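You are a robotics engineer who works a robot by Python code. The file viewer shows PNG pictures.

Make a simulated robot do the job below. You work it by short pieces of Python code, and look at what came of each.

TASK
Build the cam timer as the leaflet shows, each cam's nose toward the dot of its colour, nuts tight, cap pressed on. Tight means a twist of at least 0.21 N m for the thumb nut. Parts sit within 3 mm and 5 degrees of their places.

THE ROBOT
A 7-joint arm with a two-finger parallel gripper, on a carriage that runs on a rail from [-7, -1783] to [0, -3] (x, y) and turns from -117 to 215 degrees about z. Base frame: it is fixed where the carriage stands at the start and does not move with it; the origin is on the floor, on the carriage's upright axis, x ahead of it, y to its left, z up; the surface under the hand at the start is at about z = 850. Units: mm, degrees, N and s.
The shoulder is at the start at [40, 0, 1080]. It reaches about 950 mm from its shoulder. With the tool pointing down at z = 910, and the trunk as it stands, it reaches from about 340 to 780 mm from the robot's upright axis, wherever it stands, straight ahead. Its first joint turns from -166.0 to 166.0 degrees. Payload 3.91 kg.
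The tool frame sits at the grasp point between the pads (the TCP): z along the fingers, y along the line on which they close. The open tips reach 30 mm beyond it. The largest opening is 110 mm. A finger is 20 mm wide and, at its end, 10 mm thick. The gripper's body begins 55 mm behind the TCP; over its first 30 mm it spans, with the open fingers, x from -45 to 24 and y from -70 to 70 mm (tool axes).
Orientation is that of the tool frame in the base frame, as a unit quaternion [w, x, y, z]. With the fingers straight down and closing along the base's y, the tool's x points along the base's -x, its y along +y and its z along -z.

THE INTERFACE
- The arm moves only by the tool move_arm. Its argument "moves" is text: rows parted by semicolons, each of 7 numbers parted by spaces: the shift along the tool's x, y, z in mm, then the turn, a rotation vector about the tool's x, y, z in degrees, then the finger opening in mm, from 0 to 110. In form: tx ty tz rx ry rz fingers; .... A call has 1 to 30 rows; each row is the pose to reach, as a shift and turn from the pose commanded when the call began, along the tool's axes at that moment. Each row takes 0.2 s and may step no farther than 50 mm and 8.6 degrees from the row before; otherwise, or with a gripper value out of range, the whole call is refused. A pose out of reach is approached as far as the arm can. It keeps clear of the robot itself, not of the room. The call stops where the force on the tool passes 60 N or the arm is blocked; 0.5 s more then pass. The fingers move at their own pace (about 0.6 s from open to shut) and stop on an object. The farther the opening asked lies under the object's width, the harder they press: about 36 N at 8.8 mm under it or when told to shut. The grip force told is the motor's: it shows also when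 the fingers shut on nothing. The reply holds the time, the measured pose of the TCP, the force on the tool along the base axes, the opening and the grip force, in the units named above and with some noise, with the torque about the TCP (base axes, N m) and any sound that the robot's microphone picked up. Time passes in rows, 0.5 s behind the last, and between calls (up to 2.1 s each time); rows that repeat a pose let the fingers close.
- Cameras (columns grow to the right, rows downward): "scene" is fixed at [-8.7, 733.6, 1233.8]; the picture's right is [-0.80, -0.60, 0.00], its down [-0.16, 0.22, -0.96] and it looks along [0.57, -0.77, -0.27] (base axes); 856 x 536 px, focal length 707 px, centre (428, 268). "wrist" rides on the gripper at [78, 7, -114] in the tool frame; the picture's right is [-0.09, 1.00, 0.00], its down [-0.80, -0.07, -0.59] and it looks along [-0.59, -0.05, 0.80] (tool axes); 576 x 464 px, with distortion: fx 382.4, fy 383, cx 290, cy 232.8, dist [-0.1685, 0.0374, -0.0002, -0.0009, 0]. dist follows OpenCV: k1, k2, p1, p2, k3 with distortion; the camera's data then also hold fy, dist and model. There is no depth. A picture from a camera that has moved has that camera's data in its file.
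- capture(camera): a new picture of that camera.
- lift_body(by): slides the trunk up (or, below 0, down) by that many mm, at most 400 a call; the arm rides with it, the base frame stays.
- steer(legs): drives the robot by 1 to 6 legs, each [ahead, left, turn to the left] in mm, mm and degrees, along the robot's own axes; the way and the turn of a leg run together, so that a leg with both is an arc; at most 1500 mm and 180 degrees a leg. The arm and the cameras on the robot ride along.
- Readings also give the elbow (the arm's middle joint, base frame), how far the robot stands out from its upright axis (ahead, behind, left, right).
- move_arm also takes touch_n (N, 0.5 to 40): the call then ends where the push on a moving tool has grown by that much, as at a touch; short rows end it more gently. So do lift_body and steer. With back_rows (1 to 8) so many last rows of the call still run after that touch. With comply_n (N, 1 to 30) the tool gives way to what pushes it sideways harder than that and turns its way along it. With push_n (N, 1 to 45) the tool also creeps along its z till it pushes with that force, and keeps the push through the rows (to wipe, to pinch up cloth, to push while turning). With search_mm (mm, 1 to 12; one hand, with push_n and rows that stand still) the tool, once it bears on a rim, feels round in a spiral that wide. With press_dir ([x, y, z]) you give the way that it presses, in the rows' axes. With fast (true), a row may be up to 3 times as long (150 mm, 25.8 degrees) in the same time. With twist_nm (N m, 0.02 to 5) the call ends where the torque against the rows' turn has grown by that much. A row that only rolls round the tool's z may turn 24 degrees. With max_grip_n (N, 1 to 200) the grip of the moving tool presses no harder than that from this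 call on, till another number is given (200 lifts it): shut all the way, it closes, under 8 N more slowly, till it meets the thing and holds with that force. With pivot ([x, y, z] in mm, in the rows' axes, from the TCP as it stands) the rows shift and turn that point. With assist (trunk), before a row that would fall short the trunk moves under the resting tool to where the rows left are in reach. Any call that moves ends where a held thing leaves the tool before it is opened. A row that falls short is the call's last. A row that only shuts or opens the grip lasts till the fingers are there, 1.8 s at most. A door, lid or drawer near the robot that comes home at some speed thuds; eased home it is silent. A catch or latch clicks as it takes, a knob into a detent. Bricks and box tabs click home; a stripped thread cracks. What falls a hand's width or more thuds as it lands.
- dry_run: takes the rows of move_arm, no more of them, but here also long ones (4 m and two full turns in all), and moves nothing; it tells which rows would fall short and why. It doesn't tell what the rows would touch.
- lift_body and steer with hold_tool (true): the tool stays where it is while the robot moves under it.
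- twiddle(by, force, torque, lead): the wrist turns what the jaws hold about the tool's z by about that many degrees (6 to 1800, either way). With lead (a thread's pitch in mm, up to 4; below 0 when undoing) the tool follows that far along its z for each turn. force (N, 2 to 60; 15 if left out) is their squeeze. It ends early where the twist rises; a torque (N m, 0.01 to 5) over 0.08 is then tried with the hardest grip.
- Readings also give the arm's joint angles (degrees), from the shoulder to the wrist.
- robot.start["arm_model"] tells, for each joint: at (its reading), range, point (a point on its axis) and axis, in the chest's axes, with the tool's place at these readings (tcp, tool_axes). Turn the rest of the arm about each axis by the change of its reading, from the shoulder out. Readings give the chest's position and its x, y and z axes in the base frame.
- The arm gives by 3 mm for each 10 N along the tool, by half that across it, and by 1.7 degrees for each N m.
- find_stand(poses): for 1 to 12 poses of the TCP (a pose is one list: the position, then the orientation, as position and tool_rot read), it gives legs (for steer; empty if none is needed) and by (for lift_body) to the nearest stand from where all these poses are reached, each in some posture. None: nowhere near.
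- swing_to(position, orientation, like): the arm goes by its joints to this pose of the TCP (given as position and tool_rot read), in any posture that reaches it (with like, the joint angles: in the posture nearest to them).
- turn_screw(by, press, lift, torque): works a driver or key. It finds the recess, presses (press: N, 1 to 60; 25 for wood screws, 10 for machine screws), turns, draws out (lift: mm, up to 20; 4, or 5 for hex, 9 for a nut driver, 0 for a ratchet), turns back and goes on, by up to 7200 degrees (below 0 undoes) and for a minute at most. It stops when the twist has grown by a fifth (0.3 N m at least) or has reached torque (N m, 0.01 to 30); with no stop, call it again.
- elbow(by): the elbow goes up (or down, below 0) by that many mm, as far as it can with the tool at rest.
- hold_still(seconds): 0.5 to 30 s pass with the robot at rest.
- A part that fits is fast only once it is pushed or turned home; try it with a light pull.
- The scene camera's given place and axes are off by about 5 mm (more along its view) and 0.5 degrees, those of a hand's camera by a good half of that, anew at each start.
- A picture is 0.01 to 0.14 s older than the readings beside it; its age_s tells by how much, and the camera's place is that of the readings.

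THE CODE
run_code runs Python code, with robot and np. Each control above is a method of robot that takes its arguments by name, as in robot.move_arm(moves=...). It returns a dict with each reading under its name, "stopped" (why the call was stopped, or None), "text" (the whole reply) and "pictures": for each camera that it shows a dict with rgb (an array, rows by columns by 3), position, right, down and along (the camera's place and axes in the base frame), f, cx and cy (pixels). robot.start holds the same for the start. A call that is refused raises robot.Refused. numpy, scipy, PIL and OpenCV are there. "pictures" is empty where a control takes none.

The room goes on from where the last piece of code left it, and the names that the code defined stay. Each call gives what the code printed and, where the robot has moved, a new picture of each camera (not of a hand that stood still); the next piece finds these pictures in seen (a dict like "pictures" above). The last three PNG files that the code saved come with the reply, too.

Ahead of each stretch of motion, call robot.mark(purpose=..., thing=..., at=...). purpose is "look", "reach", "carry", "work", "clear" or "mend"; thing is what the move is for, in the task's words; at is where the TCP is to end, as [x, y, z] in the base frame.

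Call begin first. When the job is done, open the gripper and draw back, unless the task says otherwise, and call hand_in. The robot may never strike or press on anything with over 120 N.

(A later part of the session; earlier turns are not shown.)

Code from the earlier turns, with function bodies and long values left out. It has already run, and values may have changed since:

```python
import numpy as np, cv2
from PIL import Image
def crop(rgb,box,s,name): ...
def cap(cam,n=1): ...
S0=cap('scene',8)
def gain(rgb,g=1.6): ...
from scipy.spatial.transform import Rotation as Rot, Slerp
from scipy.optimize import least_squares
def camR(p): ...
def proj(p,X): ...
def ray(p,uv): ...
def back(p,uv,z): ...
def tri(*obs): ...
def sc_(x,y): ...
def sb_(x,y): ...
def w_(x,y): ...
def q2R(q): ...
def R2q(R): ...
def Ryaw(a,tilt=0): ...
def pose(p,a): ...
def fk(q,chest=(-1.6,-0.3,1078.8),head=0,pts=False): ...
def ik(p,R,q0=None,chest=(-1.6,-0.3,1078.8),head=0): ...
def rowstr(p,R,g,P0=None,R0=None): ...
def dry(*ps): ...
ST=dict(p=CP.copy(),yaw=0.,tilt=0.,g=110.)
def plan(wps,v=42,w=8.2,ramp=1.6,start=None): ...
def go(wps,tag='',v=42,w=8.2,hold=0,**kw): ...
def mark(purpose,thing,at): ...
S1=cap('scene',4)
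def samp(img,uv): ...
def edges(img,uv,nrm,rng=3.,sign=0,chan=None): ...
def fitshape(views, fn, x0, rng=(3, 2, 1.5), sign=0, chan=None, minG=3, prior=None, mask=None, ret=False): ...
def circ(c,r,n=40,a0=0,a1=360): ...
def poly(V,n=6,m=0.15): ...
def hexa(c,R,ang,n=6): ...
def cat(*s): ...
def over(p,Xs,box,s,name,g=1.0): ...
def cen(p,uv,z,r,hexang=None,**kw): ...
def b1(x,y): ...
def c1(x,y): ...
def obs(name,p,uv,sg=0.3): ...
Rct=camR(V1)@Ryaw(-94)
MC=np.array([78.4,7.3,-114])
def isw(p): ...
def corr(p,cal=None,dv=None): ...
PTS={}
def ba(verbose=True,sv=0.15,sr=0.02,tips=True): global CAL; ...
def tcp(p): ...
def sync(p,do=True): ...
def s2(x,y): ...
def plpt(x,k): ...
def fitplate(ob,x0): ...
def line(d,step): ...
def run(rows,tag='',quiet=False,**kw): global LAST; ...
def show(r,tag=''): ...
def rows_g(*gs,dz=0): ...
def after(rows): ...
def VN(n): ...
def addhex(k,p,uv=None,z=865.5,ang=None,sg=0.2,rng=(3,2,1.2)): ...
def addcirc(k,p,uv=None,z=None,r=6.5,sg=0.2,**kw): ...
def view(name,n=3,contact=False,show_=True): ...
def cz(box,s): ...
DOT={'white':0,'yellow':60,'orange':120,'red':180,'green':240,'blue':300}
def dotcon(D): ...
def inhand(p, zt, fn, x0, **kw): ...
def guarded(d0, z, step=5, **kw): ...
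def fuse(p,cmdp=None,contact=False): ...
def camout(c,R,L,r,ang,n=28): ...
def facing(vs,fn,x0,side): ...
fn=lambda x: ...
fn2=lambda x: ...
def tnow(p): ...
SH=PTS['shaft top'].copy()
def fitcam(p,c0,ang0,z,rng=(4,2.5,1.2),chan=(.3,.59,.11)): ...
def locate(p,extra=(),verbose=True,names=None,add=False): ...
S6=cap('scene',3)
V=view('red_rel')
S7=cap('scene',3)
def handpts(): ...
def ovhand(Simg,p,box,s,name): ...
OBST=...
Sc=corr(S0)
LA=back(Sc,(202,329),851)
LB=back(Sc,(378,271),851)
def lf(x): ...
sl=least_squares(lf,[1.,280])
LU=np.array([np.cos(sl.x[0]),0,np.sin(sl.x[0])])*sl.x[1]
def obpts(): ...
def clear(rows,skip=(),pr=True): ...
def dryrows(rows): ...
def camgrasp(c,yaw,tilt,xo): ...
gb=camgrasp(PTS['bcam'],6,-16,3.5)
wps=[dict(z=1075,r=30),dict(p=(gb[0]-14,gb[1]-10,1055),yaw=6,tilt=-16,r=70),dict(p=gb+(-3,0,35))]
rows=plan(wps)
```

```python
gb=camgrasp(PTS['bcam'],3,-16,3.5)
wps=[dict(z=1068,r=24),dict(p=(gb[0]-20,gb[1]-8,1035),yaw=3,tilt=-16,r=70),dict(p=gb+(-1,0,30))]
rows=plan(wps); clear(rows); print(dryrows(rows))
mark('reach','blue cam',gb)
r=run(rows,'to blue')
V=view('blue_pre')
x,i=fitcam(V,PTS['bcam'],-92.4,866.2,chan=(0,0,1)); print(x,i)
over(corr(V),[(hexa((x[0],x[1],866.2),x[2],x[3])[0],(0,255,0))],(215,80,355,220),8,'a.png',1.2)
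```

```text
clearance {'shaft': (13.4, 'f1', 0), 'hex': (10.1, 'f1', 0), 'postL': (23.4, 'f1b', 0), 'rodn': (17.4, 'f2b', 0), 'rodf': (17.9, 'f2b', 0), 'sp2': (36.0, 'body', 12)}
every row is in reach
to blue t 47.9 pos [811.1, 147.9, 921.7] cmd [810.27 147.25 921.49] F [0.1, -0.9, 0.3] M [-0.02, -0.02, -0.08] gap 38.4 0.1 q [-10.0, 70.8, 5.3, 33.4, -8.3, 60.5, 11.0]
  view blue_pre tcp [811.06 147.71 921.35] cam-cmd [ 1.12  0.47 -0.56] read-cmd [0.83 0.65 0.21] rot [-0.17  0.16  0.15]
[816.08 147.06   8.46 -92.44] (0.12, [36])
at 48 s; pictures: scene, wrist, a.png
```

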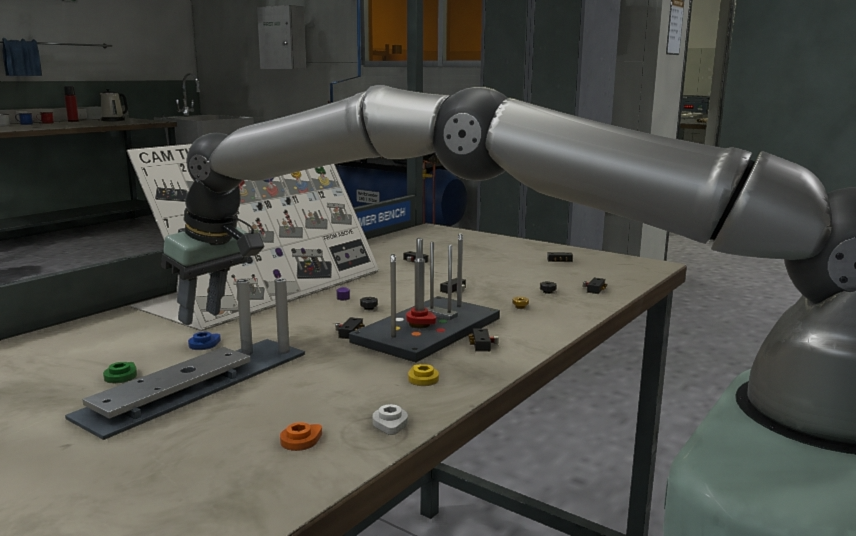

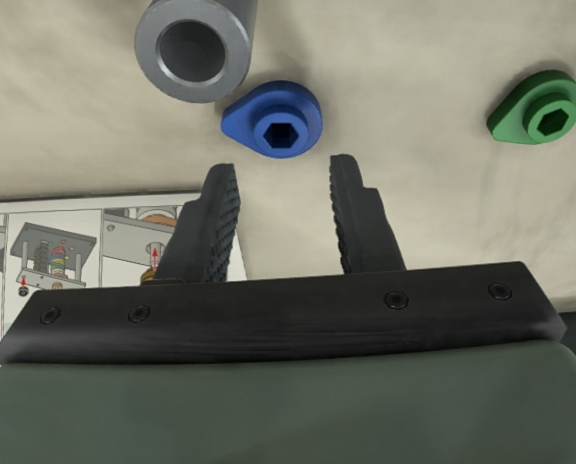

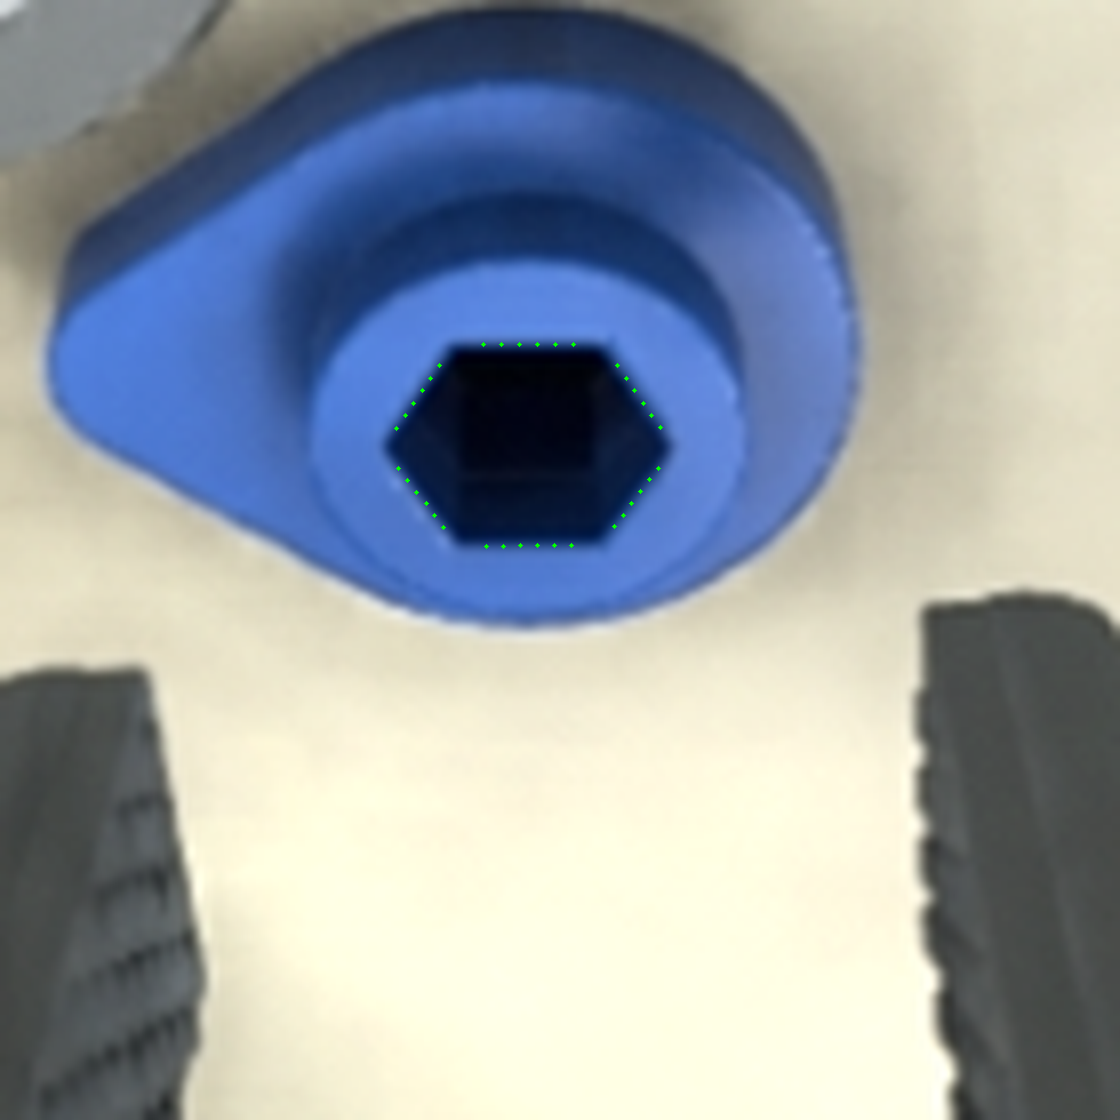

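```python
BP=VN('blue_pre')
def leaf(p,a0,a1,b0,b1,name,W=1300):
    pc=corr(p); Lw=np.linalg.norm(LB-LA); Hh=int(W*(b1-b0)*np.linalg.norm(LU)/((a1-a0)*Lw))
    a,b=np.meshgrid(np.linspace(a0,a1,W),np.linspace(b1,b0,Hh)); X=LA+a[...,None]*(LB-LA)+b[...,None]*LU
    uv=proj(pc,X.reshape(-1,3)).reshape(Hh,W,2).astype(np.float32)
    Image.fromarray(cv2.remap(p['rgb'],uv[...,0],uv[...,1],cv2.INTER_CUBIC)).save(name)
leaf(BP,0,.4,0,.3,'a.png')
obs('bcam',BP,proj(corr(BP),(x[0],x[1],866.2))[0],.25)
xs,i=fitshape([corr(BP)],lambda x:cat(circ((x[0],x[1],960.6),x[2]),circ((x[0],x[1],960.6),x[3],20,-80,80)),[*back(corr(BP),(191,51),960.6)[:2],4.6,7.7],rng=(5,3,1.5)); print(xs,i)
obs('sp2',BP,proj(corr(BP),(xs[0],xs[1],960.6))[0],.7)
gb=camgrasp(x,3,-16,3.5); tgt=ST['p']+gb-tnow(BP)
r=go([dict(p=tgt+(0,0,14),r=8),dict(p=tgt)],'down',v=16)
V=view('blue_at'); x,i=fitcam(V,x,-92.4,866.2,chan=(0,0,1)); rel=V['R'].T@(np.r_[x[:2],866.2]-V['tcp']); print(x,i,'in tool',rel)
if abs(r['force'][2])<4 and abs(rel[1])<2.5 and i[0]<.25:
    r=go([dict(g=17)],'grip',max_grip_n=18)
    V=view('blue_grip'); x,i=fitcam(V,x,-92.4,866.2,chan=(0,0,1)); rel=V['R'].T@(np.r_[x[:2],866.2]-V['tcp']); print(x,i,'in tool',rel)
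```

```text
[728.35 138.96   4.56   8.04] (0.33, [54])
down t 48.9 pos [810.8, 146.1, 891.6] cmd [810.39 146.35 891.64] F [-0.7, 0.3, 0.3] M [0.0, 0.02, -0.02] gap 38.4 0.1 q [-9.9, 72.4, 5.1, 34.8, -8.3, 57.4, 11.2]
  view blue_at tcp [811.27 145.71 891.4 ] cam-cmd [ 1.76 -1.31 -0.54] read-cmd [ 0.41 -0.25 -0.04] rot [-0.21  0.18  0.14]
[816.5  146.62   8.43 -92.74] (0.08, [36]) in tool [ 1.79  0.71 25.68]
grip t 50.1 pos [810.8, 146.1, 891.8] cmd [810.39 146.35 891.64] F [0.4, -0.5, -0.5] M [-0.02, -0.04, -0.02] gap 25.1 17.9 q [-9.8, 72.4, 5.1, 34.9, -8.3, 57.3, 11.1]
   | mean force: [-0.22, 0.07, 0.47]
  view blue_grip tcp [811.24 145.7  891.57] cam-cmd [ 1.67 -1.35 -0.33] read-cmd [ 0.41 -0.25  0.16] rot [-0.18  0.17  0.15]
[816.67 145.89   8.47 -92.73] (0.08, [36]) in tool [ 1.69 -0.03 25.89]
at 50 s; pictures: scene, wrist, a.png
```

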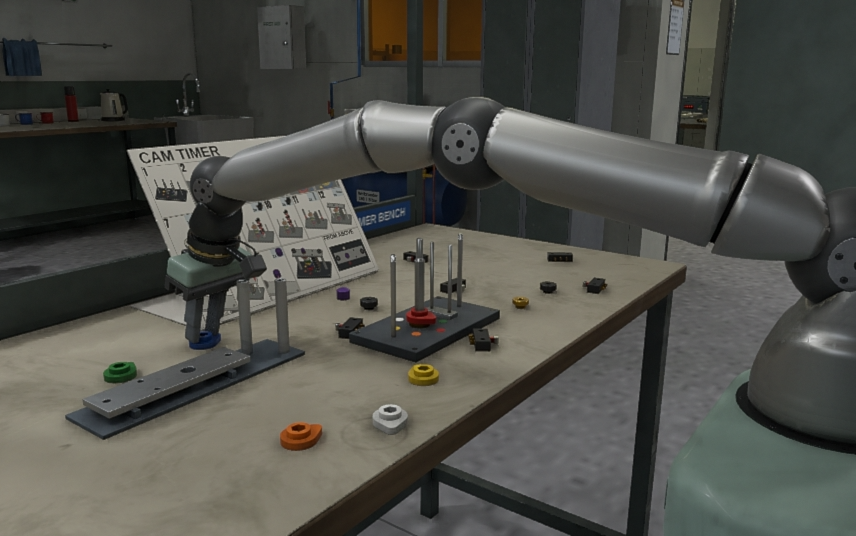

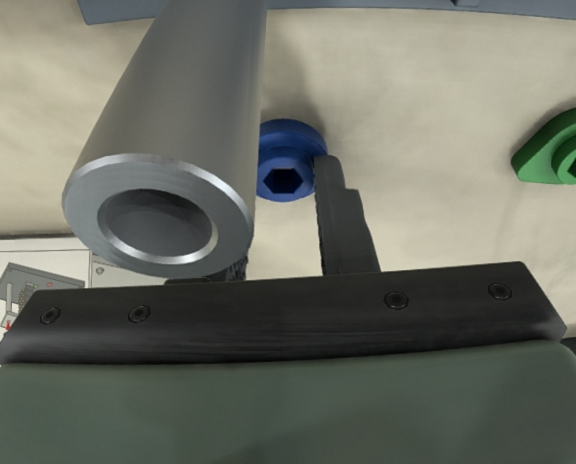

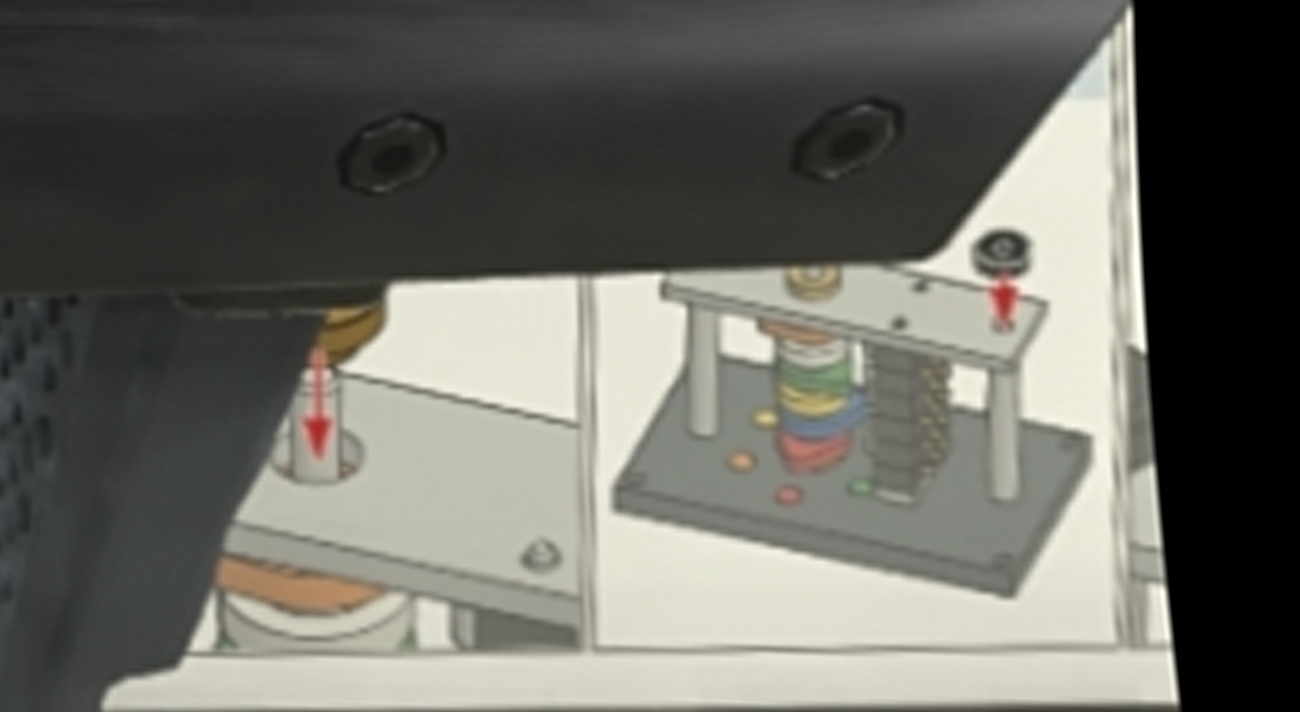

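```python
OBST['sp2']=(np.array([728.6,138.6,960.6]),8.2)
def partclear(rows,rel,rad,h,skip=('shaft','hex')):
    O=obpts(); best={}; A=np.vstack([np.linspace(a,b,5) for a,b in zip(rows[:-1],rows[1:])])
    for x in A:
        c=x[:3]+Ryaw(x[3],x[4])@rel
        for k,(P,r) in O.items():
            if k in skip: continue
            d=np.hypot(np.maximum(np.hypot(*(P-c)[:,:2].T)-r-rad,0),np.maximum(np.maximum(P[:,2]-c[2],c[2]-h-P[:,2]),0)).min(); best[k]=min(best.get(k,1e9),round(float(d),1))
    print('  part clearance',{k:v for k,v in best.items() if v<40})
BYAW=-0.17
CAM=dict(name='blue',rel=rel.copy(),dang=x[3]-ST['yaw'],chan=(0,0,1))
def over_target(rel,yaw,tilt,top):  # TCP that puts the held point over a world point
    return np.array(top,float)-Ryaw(yaw,tilt)@rel
def cam_measure(tag):
    V=view(CAM['name']+tag,show_=False); locate(V); t=tnow(V); Rv=Rot.from_rotvec(np.radians(V['dv'][3:])).as_matrix()@V['R'] if 'dv' in V else V['R']
    c=t+Rv@CAM['rel']; x,i=fitcam(V,c,ST['yaw']+CAM['dang'],c[2],rng=(2.5,1.2),chan=CAM['chan'])
    print('  pred',c,'fit',x,i,'to shaft (pred)',SH[:2]-c[:2],'(fit)',SH[:2]-x[:2])
    over(corr(V),[(hexa((x[0],x[1],c[2]),x[2],x[3])[0],(255,0,255)),(hexa((x[0],x[1],c[2]-15.5),x[2],x[3])[0],(0,255,255)),(circ((x[0],x[1],c[2]),12.9)[0],(0,255,255)),(camout((x[0],x[1],c[2]-7),20,24.5,5.5,x[3])[0],(255,255,0)),(circ(SH,3.3)[0],(255,0,0))],(200,95,370,240),7,'a.png',1.2)
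    return V,c,x,i
yawp=-60+BYAW-CAM['dang']; T=over_target(CAM['rel'],yawp,-16,(SH[0],SH[1],1020)); print(yawp,T)
wps=[dict(p=(800,144,1010),r=45),dict(p=(700,40,1062),yaw=22,r=70),dict(p=(T[0],T[1],1062),yaw=yawp,r=14),dict(p=T)]
rows=plan(wps); clear(rows); partclear(rows,CAM['rel'],31,15.5,()); d=dryrows(rows); print(d)
if d.startswith('every'):
    mark('carry','blue cam onto the shaft',(T[0],T[1],945))
    r=run(rows,'carry'); V,c,x,i=cam_measure('_over')
```

```text
35.55997315826424 [ 585.26  -78.65 1045.35]
  clearance {'shaft': (15.8, 'f2', 11), 'sp1': (29.2, 'cam', 0), 'sp2': (28.9, 'wrist', 0)}
  part clearance {'shaft': 5.1, 'hex': 35.5, 'postL': 31.5, 'rodn': 33.0, 'rodf': 32.8, 'sp2': 24.8, 'leaflet': 35.3}
every row is in reach
carry t 53.2 pos [583.9, -79.0, 1045.6] cmd [ 585.26  -78.65 1045.35] F [0.0, 0.1, 0.4] M [-0.04, -0.03, -0.03] gap 25.1 17.6 q [30.4, 25.8, 23.1, 99.5, 2.0, 45.3, -47.2]
  located blue_over ['white', 'yellow', 'orange', 'blue', 'scrA', 'scrD'] dv [-0.4   0.53  0.35  0.06  0.02  0.04] rms 0.41 tcp [ 584.56  -78.46 1045.84] err [-0.7   0.19  0.49]
  pred [ 589.09  -75.34 1020.49] fit [588.84 -75.25   8.71 -61.16] (0.07, [32]) to shaft (pred) [ 0.67 -0.12] (fit) [ 0.91 -0.21]
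at 53 s; pictures: scene, wrist, a.png
```

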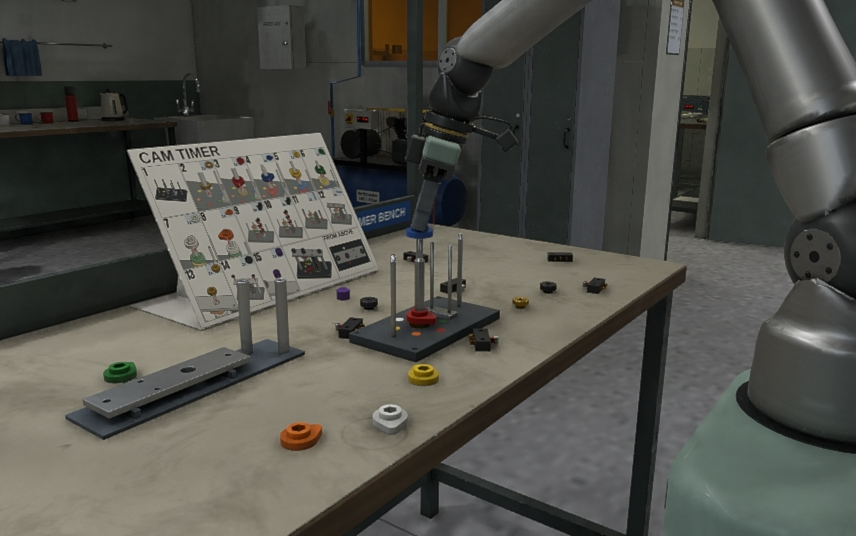

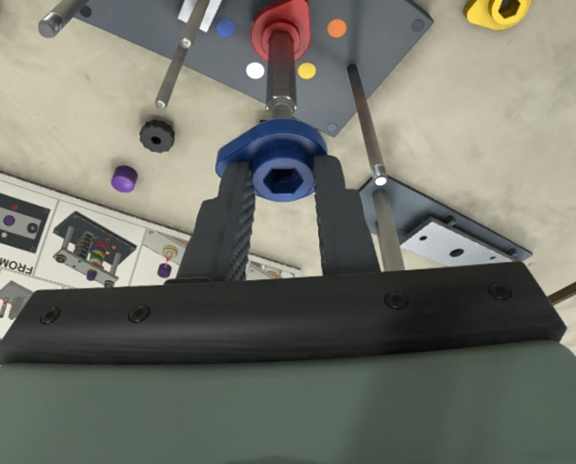

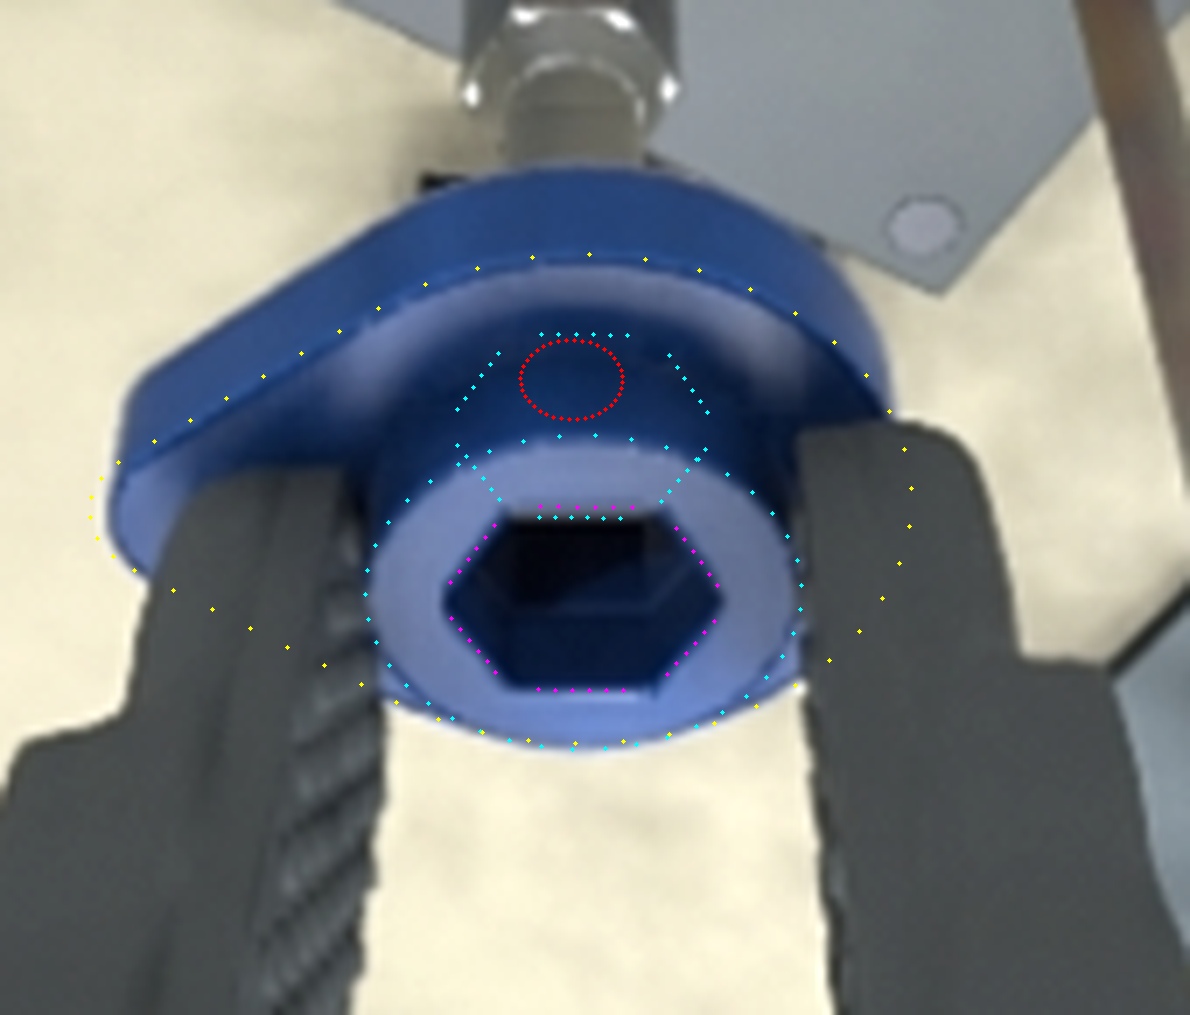

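```python
leaf(V,.3,1,0,.45,'b.png')
def lowest(c_top,d0=(0,0),margin=3.):
    # lowest TCP z for the present lean, from the palm's clearance and the stack's height
    s=np.r_[ST['p'],ST['yaw'],ST['tilt'],40.]; s[:2]+=d0
    for z in np.arange(1000,900,-1.):
        s[2]=z; b=clear(s[None],pr=False); m=min(v[0] for v in b.values())
        if m<margin: return z+1,min(b.items(),key=lambda kv:kv[1][0])
def cam_insert(V,c,n,margin=3.):
    # n: place in the stack, 1..6
    d=SH[:2]-c[:2]
    r=run(guarded(d,ST['p'][2]+(988.5-c[2]),step=4.5),'thread',touch_n=5)
    if r['stopped']: return False
    V,c,x,i=cam_measure('_pin'); d=SH[:2]-c[:2]
    zl,why=lowest(c,d,margin); zs=ST['p'][2]+(872.6+15.5*n-c[2]); print('  lowest',zl,why,'seat',zs)
    z=max(zl,zs-0.5); z1=ST['p'][2]-12
    a=guarded(d,z1,step=3); 
    if z<z1-1:
        b=guarded(d,z,step=5); b=b[b[:,2]<z1-2]; a=np.vstack([a,b])
    else: a=guarded(d,z,step=3)
    r=run(a,'slide',touch_n=6)
    V=view(CAM['name']+'_low',contact=bool(r['stopped']),show_=False); locate(V); c=tnow(V)+V['R']@CAM['rel']; print('  top of cam',c,'above seat',c[2]-(872.6+15.5*n))
    return not r['stopped'] or c[2]-(872.6+15.5*n)<1.5
ok=cam_insert(V,c,2); print(ok)
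```

```text
thread t 55.2 pos [586.3, -79.7, 1012.2] cmd [ 585.93  -78.77 1013.36] F [0.3, 0.4, 0.2] M [-0.01, -0.02, 0.04] gap 25.1 18.0 q [29.9, 28.5, 22.5, 101.1, 1.3, 41.1, -47.4]
  located blue_pin ['white', 'yellow', 'orange', 'blue', 'scrA', 'scrD'] dv [-0.13  0.35  0.26  0.05 -0.    0.01] rms 0.62 tcp [ 586.43  -79.5  1013.47] err [ 0.5  -0.73  0.11]
  pred [590.94 -76.4  988.11] fit [590.83 -76.26   8.85 -61.  ] (0.32, [32]) to shaft (pred) [-1.19  0.94] (fit) [-1.07  0.8 ]
  lowest 944.0 ('shaft', (2.2, 'body', 0)) seat 928.852769276671
slide t 58.8 pos [584.4, -79.1, 943.9] cmd [584.74 -77.83 944.  ] F [1.3, -1.2, -1.5] M [0.0, -0.02, 0.01] gap 25.1 17.7 q [28.7, 34.4, 21.1, 104.2, -0.2, 32.2, -47.6]
  located blue_low ['orange', 'red', 'green', 'blue', 'scrA', 'scrD'] dv [-0.58  0.58  0.59  0.08  0.05 -0.08] rms 0.48 tcp [584.78 -78.31 944.9 ] err [ 0.04 -0.48  0.9 ]
  top of cam [589.33 -75.2  919.55] above seat 15.952586456743006
True
at 59 s; pictures: scene, wrist, b.png, a.png
```

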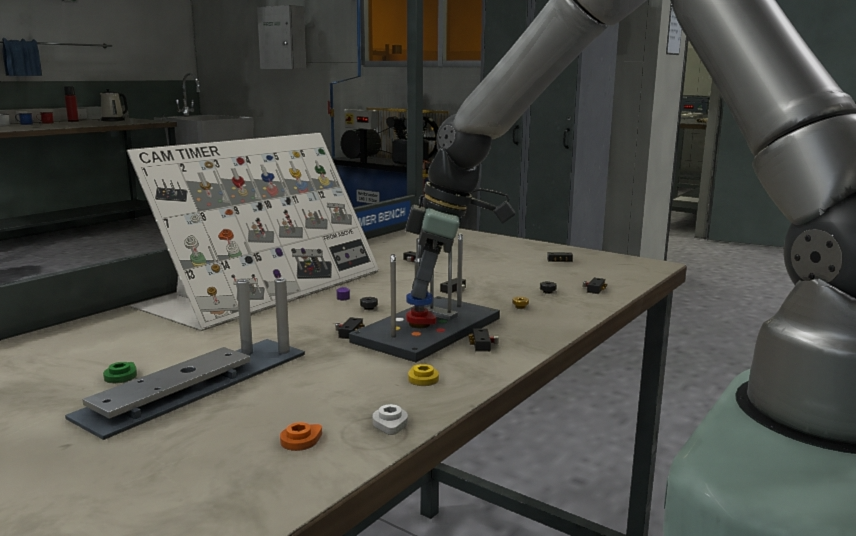

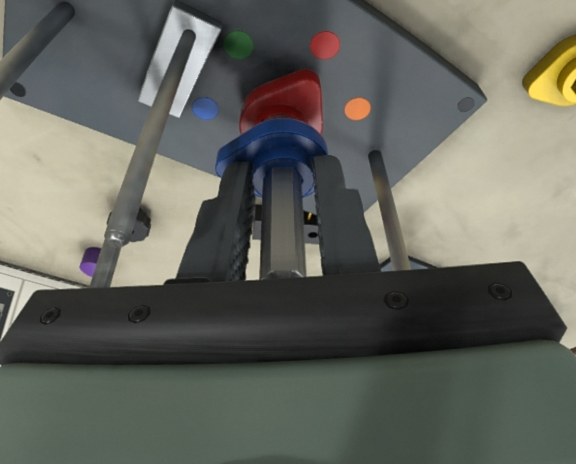

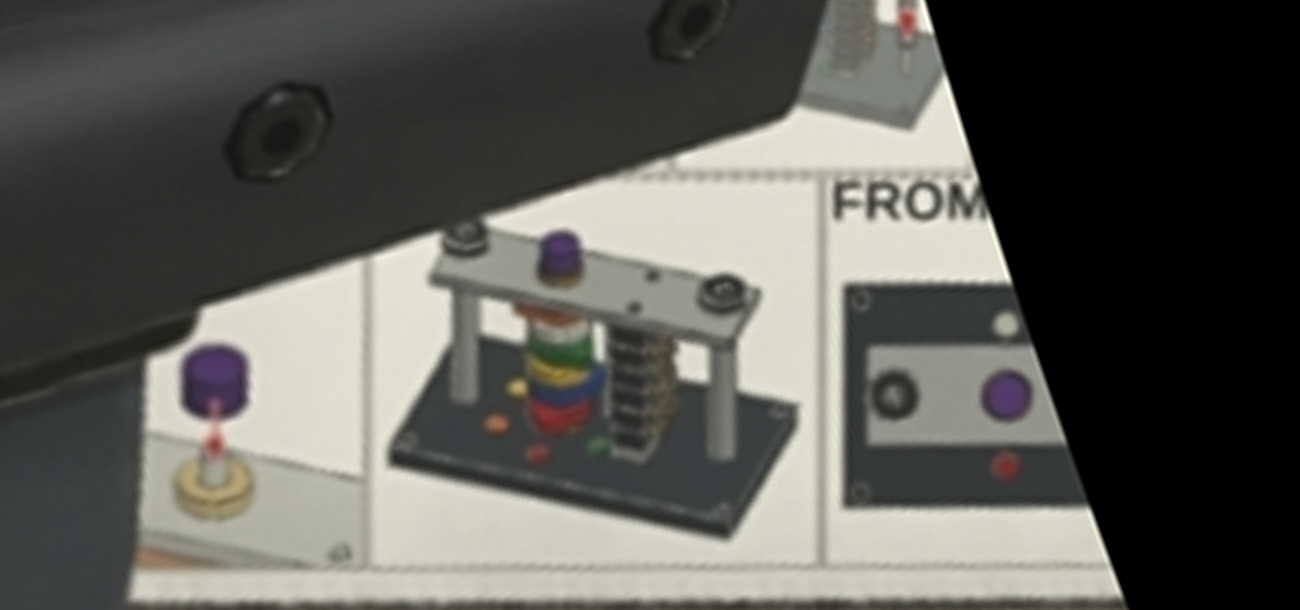

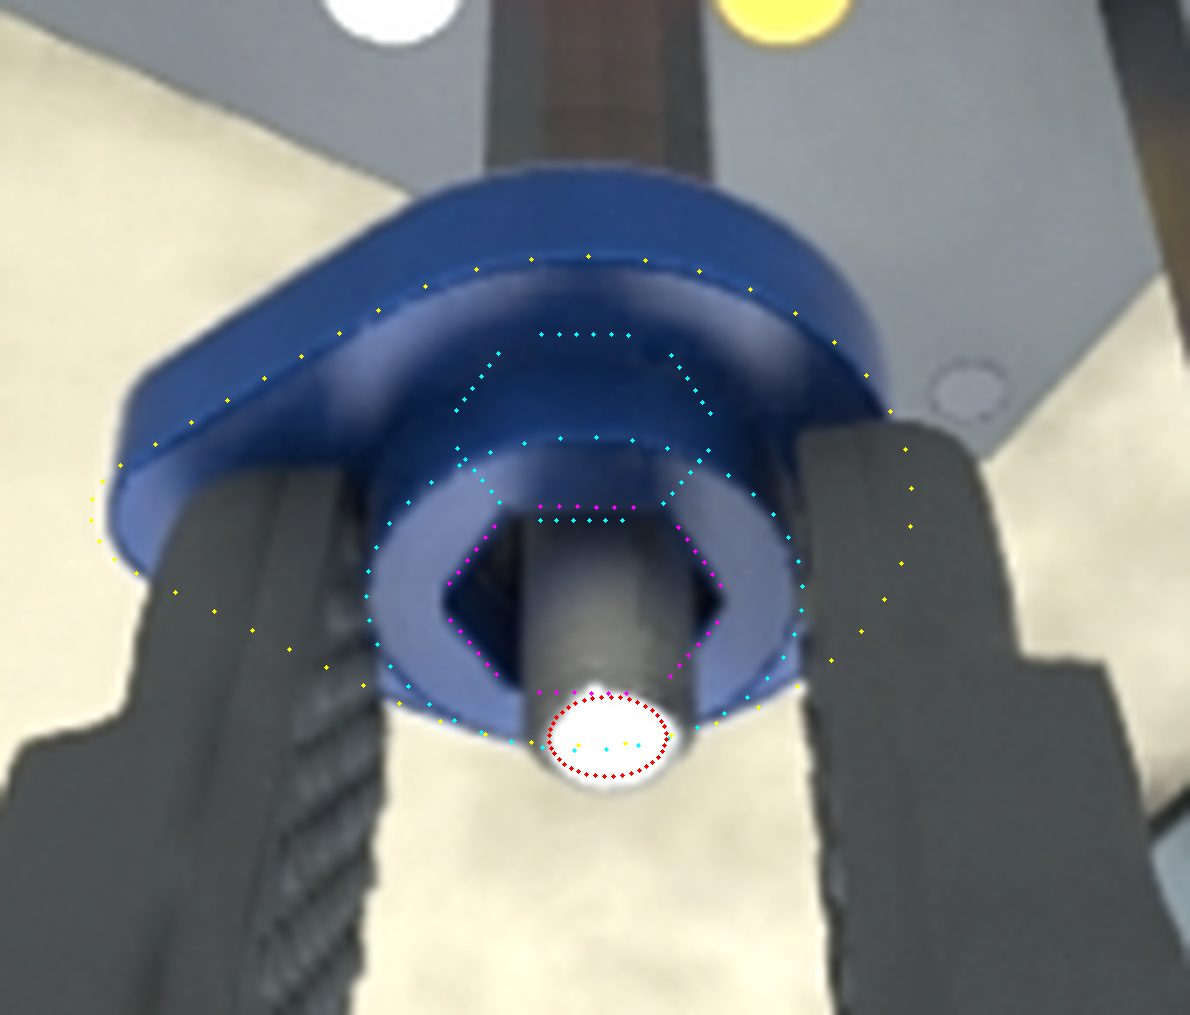

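```python
def cam_release():
    mark('clear',CAM['name']+' cam',(ST['p'][0],ST['p'][1],1045))
    r=run(rows_g(28,38),'release',quiet=True); V=view(CAM['name']+'_rel',show_=False); S=cap('scene',3)
    crop(gain(S['rgb']),(365,235,485,350),8,'c.png')
def cam_fetch(name,key,ang,chan,yaw,tilt,xo,via):
    g=camgrasp(PTS[key],yaw,tilt,xo)
    rows=plan(via+[dict(p=g+(0,0,75),yaw=yaw,tilt=tilt,r=35),dict(p=g+(0,0,30))]); b=clear(rows); d=dryrows(rows); print(len(rows),d)
    assert d.startswith('every') and min(v[0] for v in b.values())>2.5
    mark('reach',name+' cam',g)
    r=run(rows,'to '+name); V=view(name+'_pre'); x,i=fitcam(V,PTS[key],ang,866.2,chan=chan); print('  fit',x,i)
    over(corr(V),[(camout((x[0],x[1],859.2),20,24,5.5,x[3])[0],(255,0,255)),(hexa((x[0],x[1],866.2),x[2],x[3])[0],(255,0,255))],(205,70,365,220),6,'b.png')
    assert i[0]<.25 and i[1][0]>=30 and np.linalg.norm(x[:2]-PTS[key][:2])<3.5
    obs(key,V,proj(corr(V),(x[0],x[1],866.2))[0],.25)
    tgt=ST['p']+camgrasp(x,yaw,tilt,xo)-tnow(V)
    r=go([dict(p=tgt+(0,0,14),r=8),dict(p=tgt)],'down',v=16)
    V=view(name+'_at'); x,i=fitcam(V,x,x[3],866.2,chan=chan); rel=V['R'].T@(np.r_[x[:2],866.2]-V['tcp']); print('  ',x,i,'in tool',rel)
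    assert abs(r['force'][2])<4 and abs(rel[1])<2.5 and i[0]<.25
    r=go([dict(g=17)],'grip',max_grip_n=18)
    V=view(name+'_grip'); x,i=fitcam(V,x,x[3],866.2,chan=chan); rel=V['R'].T@(np.r_[x[:2],866.2]-V['tcp']); print('  ',x,i,'in tool',rel)
    CAM.update(name=name,rel=rel,dang=x[3]-ST['yaw'],chan=chan)
cam_release()
cam_fetch('yellow','ycam',-32.85,(.5,.5,0),0,0,0,[dict(z=1066,r=22),dict(p=(520,15,1035),yaw=12,tilt=-5,r=50)])
```

```text
clearance {'shaft': (13.0, 'f2', 2), 'hex': (9.8, 'f2', 0), 'postL': (27.5, 'f1', 1), 'postR': (36.3, 'body', 0), 'rodn': (18.2, 'f2b', 0), 'rodf': (17.5, 'f2b', 0)}
11 every row is in reach
to yellow t 62.2 pos [487.4, 49.3, 921.1] cmd [488.53  51.54 919.9 ] F [0.3, 0.0, 0.1] M [0.04, 0.0, 0.0] gap 38.2 0.0 q [3.8, 28.7, 12.2, 116.5, -9.9, 35.8, 15.0]
  view yellow_pre tcp [488.26  50.02 920.62] cam-cmd [ 0.48 -1.49  0.56] read-cmd [-1.13 -2.24  1.2 ] rot [0.05 0.1  0.04]
  fit [487.84  51.72   8.44 -33.24] (0.06, [36])
down t 63.4 pos [488.2, 52.9, 890.4] cmd [488.11  53.25 889.18] F [0.2, 0.5, -0.8] M [-0.02, -0.01, 0.01] gap 38.2 0.1 q [2.5, 32.3, 11.0, 117.0, -11.1, 31.7, 16.2]
  view yellow_at tcp [488.69  52.24 890.26] cam-cmd [ 1.34 -2.13  1.41] read-cmd [ 0.09 -0.35  1.22] rot [-0.04  0.08  0.07]
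   [488.66  51.36   8.48 -33.16] (0.05, [36]) in tool [-0.   -0.87 24.06]
grip t 64.4 pos [488.3, 52.3, 890.0] cmd [488.11  53.25 889.18] F [-0.3, -0.3, 0.4] M [0.01, -0.01, 0.01] gap 25.1 17.1 q [2.4, 32.4, 10.9, 116.9, -11.1, 31.8, 16.3]
   | mean force: [-0.42, 0.03, 0.37]
  view yellow_grip tcp [488.94  52.18 890.06] cam-cmd [ 1.85 -1.68  1.32] read-cmd [ 0.19 -0.95  0.82] rot [-0.06  0.07  0.06]
   [488.97  52.11   8.51 -33.8 ] (0.06, [36]) in tool [-0.06 -0.04 23.86]
at 64 s; pictures: scene, wrist, c.png, b.png
```

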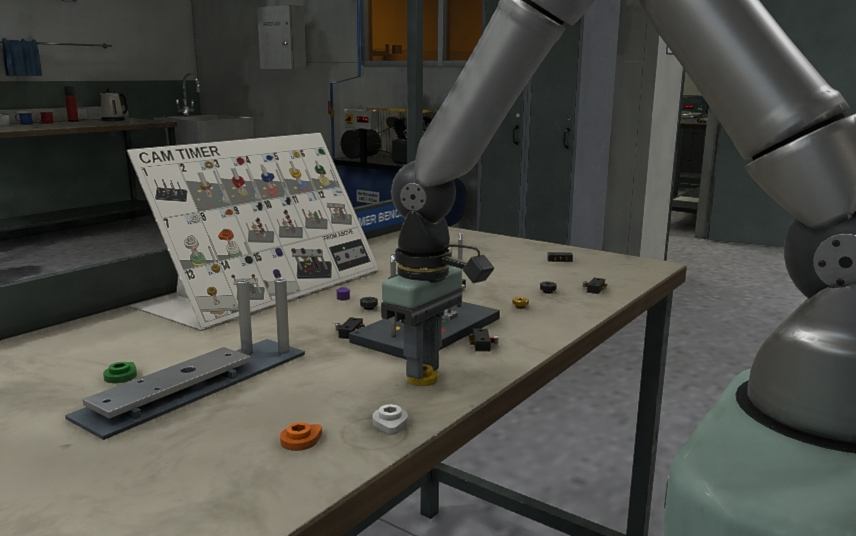

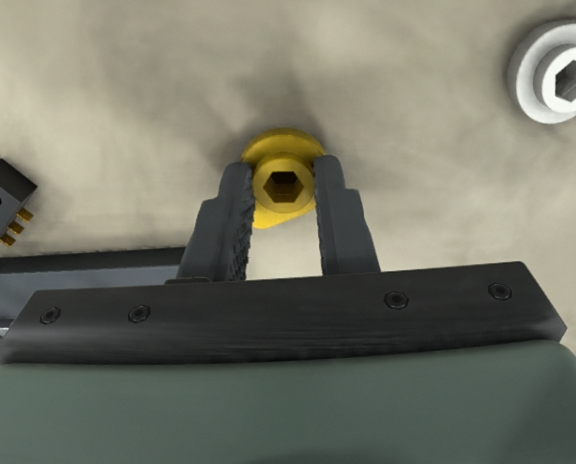

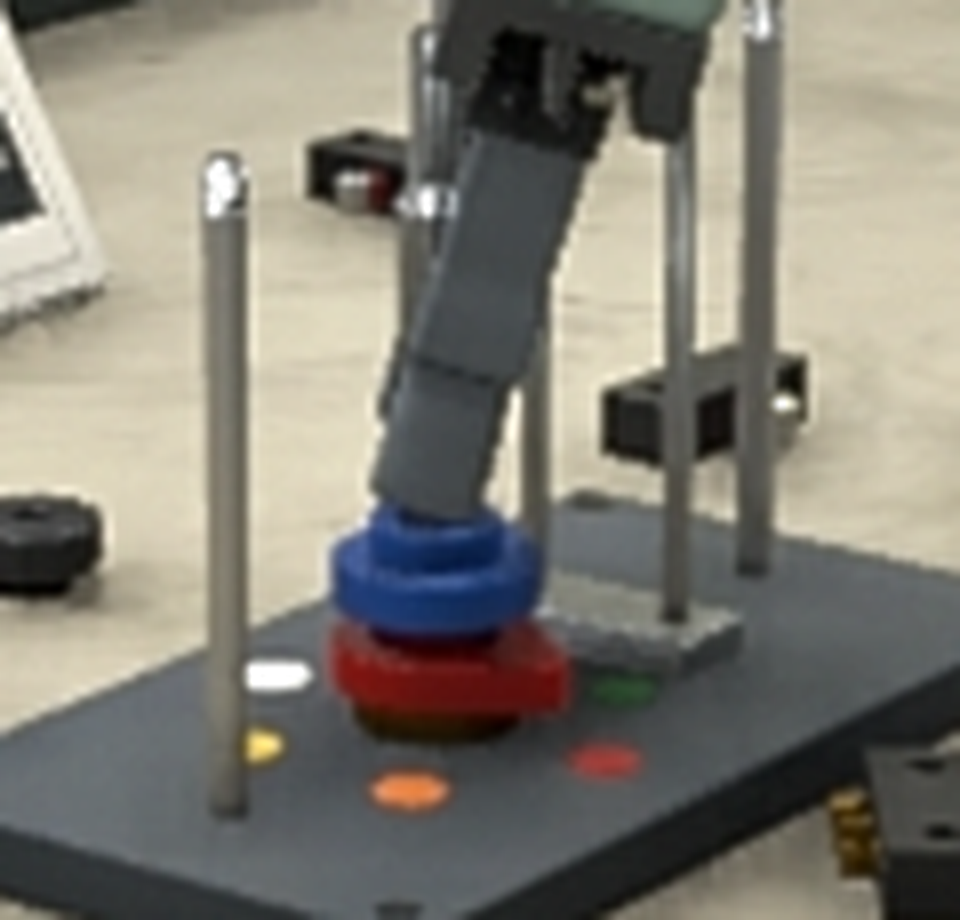

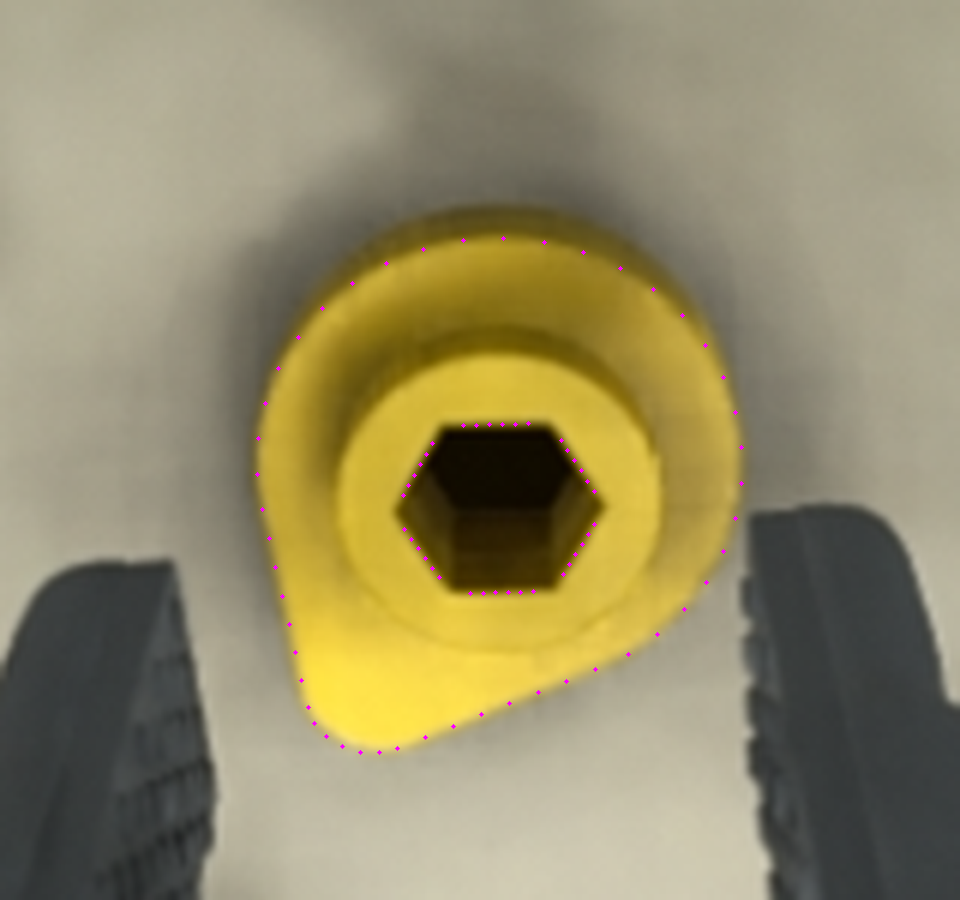

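```python
def cam_carry(dot,via):
    tl=ST['tilt']; yawp=DOT[dot]+BYAW-CAM['dang']; yawp=(yawp+180)%360-180
    T=over_target(CAM['rel'],yawp,tl,(SH[0],SH[1],1020)); y0=ST['yaw']; print('place yaw',yawp,T)
    w=[dict(v,yaw=y0+(yawp-y0)*v['f']) for v in via]+[dict(p=T+(0,0,22),yaw=yawp,r=12),dict(p=T)]
    rows=plan(w); b=clear(rows); partclear(rows,CAM['rel'],31,15.5,()); d=dryrows(rows); print(len(rows),d)
    assert d.startswith('every') and min(v[0] for v in b.values())>5
    mark('carry',CAM['name']+' cam onto the shaft',(T[0],T[1],948))
    r=run(rows,'carry'); return cam_measure('_over')
V,c,x,i=cam_carry('yellow',[dict(z=915,f=0.0,r=15),dict(p=(505,30,1062),f=.55,r=60)])
if np.linalg.norm(x[:2]-c[:2])<.6 and abs((x[3]-DOT['yellow']-BYAW+180)%360-180)<1.6: print(cam_insert(V,c,3))
```

```text
place yaw 93.62947457557033 [ 589.72  -75.53 1043.86]
  clearance {'shaft': (14.9, 'f2', 12)}
  part clearance {'shaft': 5.1, 'hex': 35.5, 'postL': 31.5, 'rodn': 33.0, 'rodf': 32.8}
14 every row is in reach
carry t 67.6 pos [590.3, -77.1, 1043.9] cmd [ 589.72  -75.53 1043.86] F [-0.7, 0.7, -0.4] M [-0.01, -0.01, -0.01] gap 25.1 18.3 q [28.9, 33.0, 30.1, 89.2, -17.9, 62.7, -88.1]
  located yellow_over ['white', 'yellow', 'orange', 'red', 'green', 'blue', 'scrA'] dv [ 0.04  0.67 -0.23  0.06 -0.01 -0.04] rms 0.66 tcp [ 590.36  -75.76 1043.92] err [ 0.64 -0.24  0.07]
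  pred [ 590.4   -75.69 1020.07] fit [590.5  -75.67   8.6   59.71] (0.06, [36]) to shaft (pred) [-0.64  0.23] (fit) [-0.74  0.21]
thread t 69.6 pos [589.9, -75.3, 1013.2] cmd [ 589.08  -75.3  1012.29] F [-0.5, -1.0, 0.4] M [-0.03, -0.02, -0.02] gap 25.1 17.3 q [28.3, 34.9, 29.1, 91.4, -19.0, 58.7, -87.0]
  located yellow_pin ['white', 'red', 'green', 'blue'] dv [-0.85 -0.15 -0.37 -0.02  0.06 -0.03] rms 0.40 tcp [ 589.41  -74.63 1012.17] err [ 0.33  0.67 -0.11]
  pred [589.45 -74.57 988.32] fit [589.38 -74.69   8.59  60.49] (0.09, [31]) to shaft (pred) [ 0.3  -0.89] (fit) [ 0.38 -0.77]
  lowest 948.0 ('shaft', (2.6, 'body', 0)) seat 943.0691038353137
slide t 73.0 pos [589.5, -75.4, 948.2] cmd [589.38 -76.19 948.  ] F [2.8, 1.7, 0.2] M [0.05, -0.09, -0.02] gap 25.1 17.7 q [28.0, 39.9, 28.3, 94.4, -22.7, 51.4, -84.4]
  located yellow_low ['white', 'red', 'blue'] dv [-0.47  0.1   0.56  0.03  0.02 -0.02] rms 0.48 tcp [589.15 -75.9  948.99] err [-0.23  0.28  0.99]
  top of cam [589.28 -75.76 925.14] above seat 6.037989046364373
True
at 73 s; pictures: scene, wrist, a.png
```

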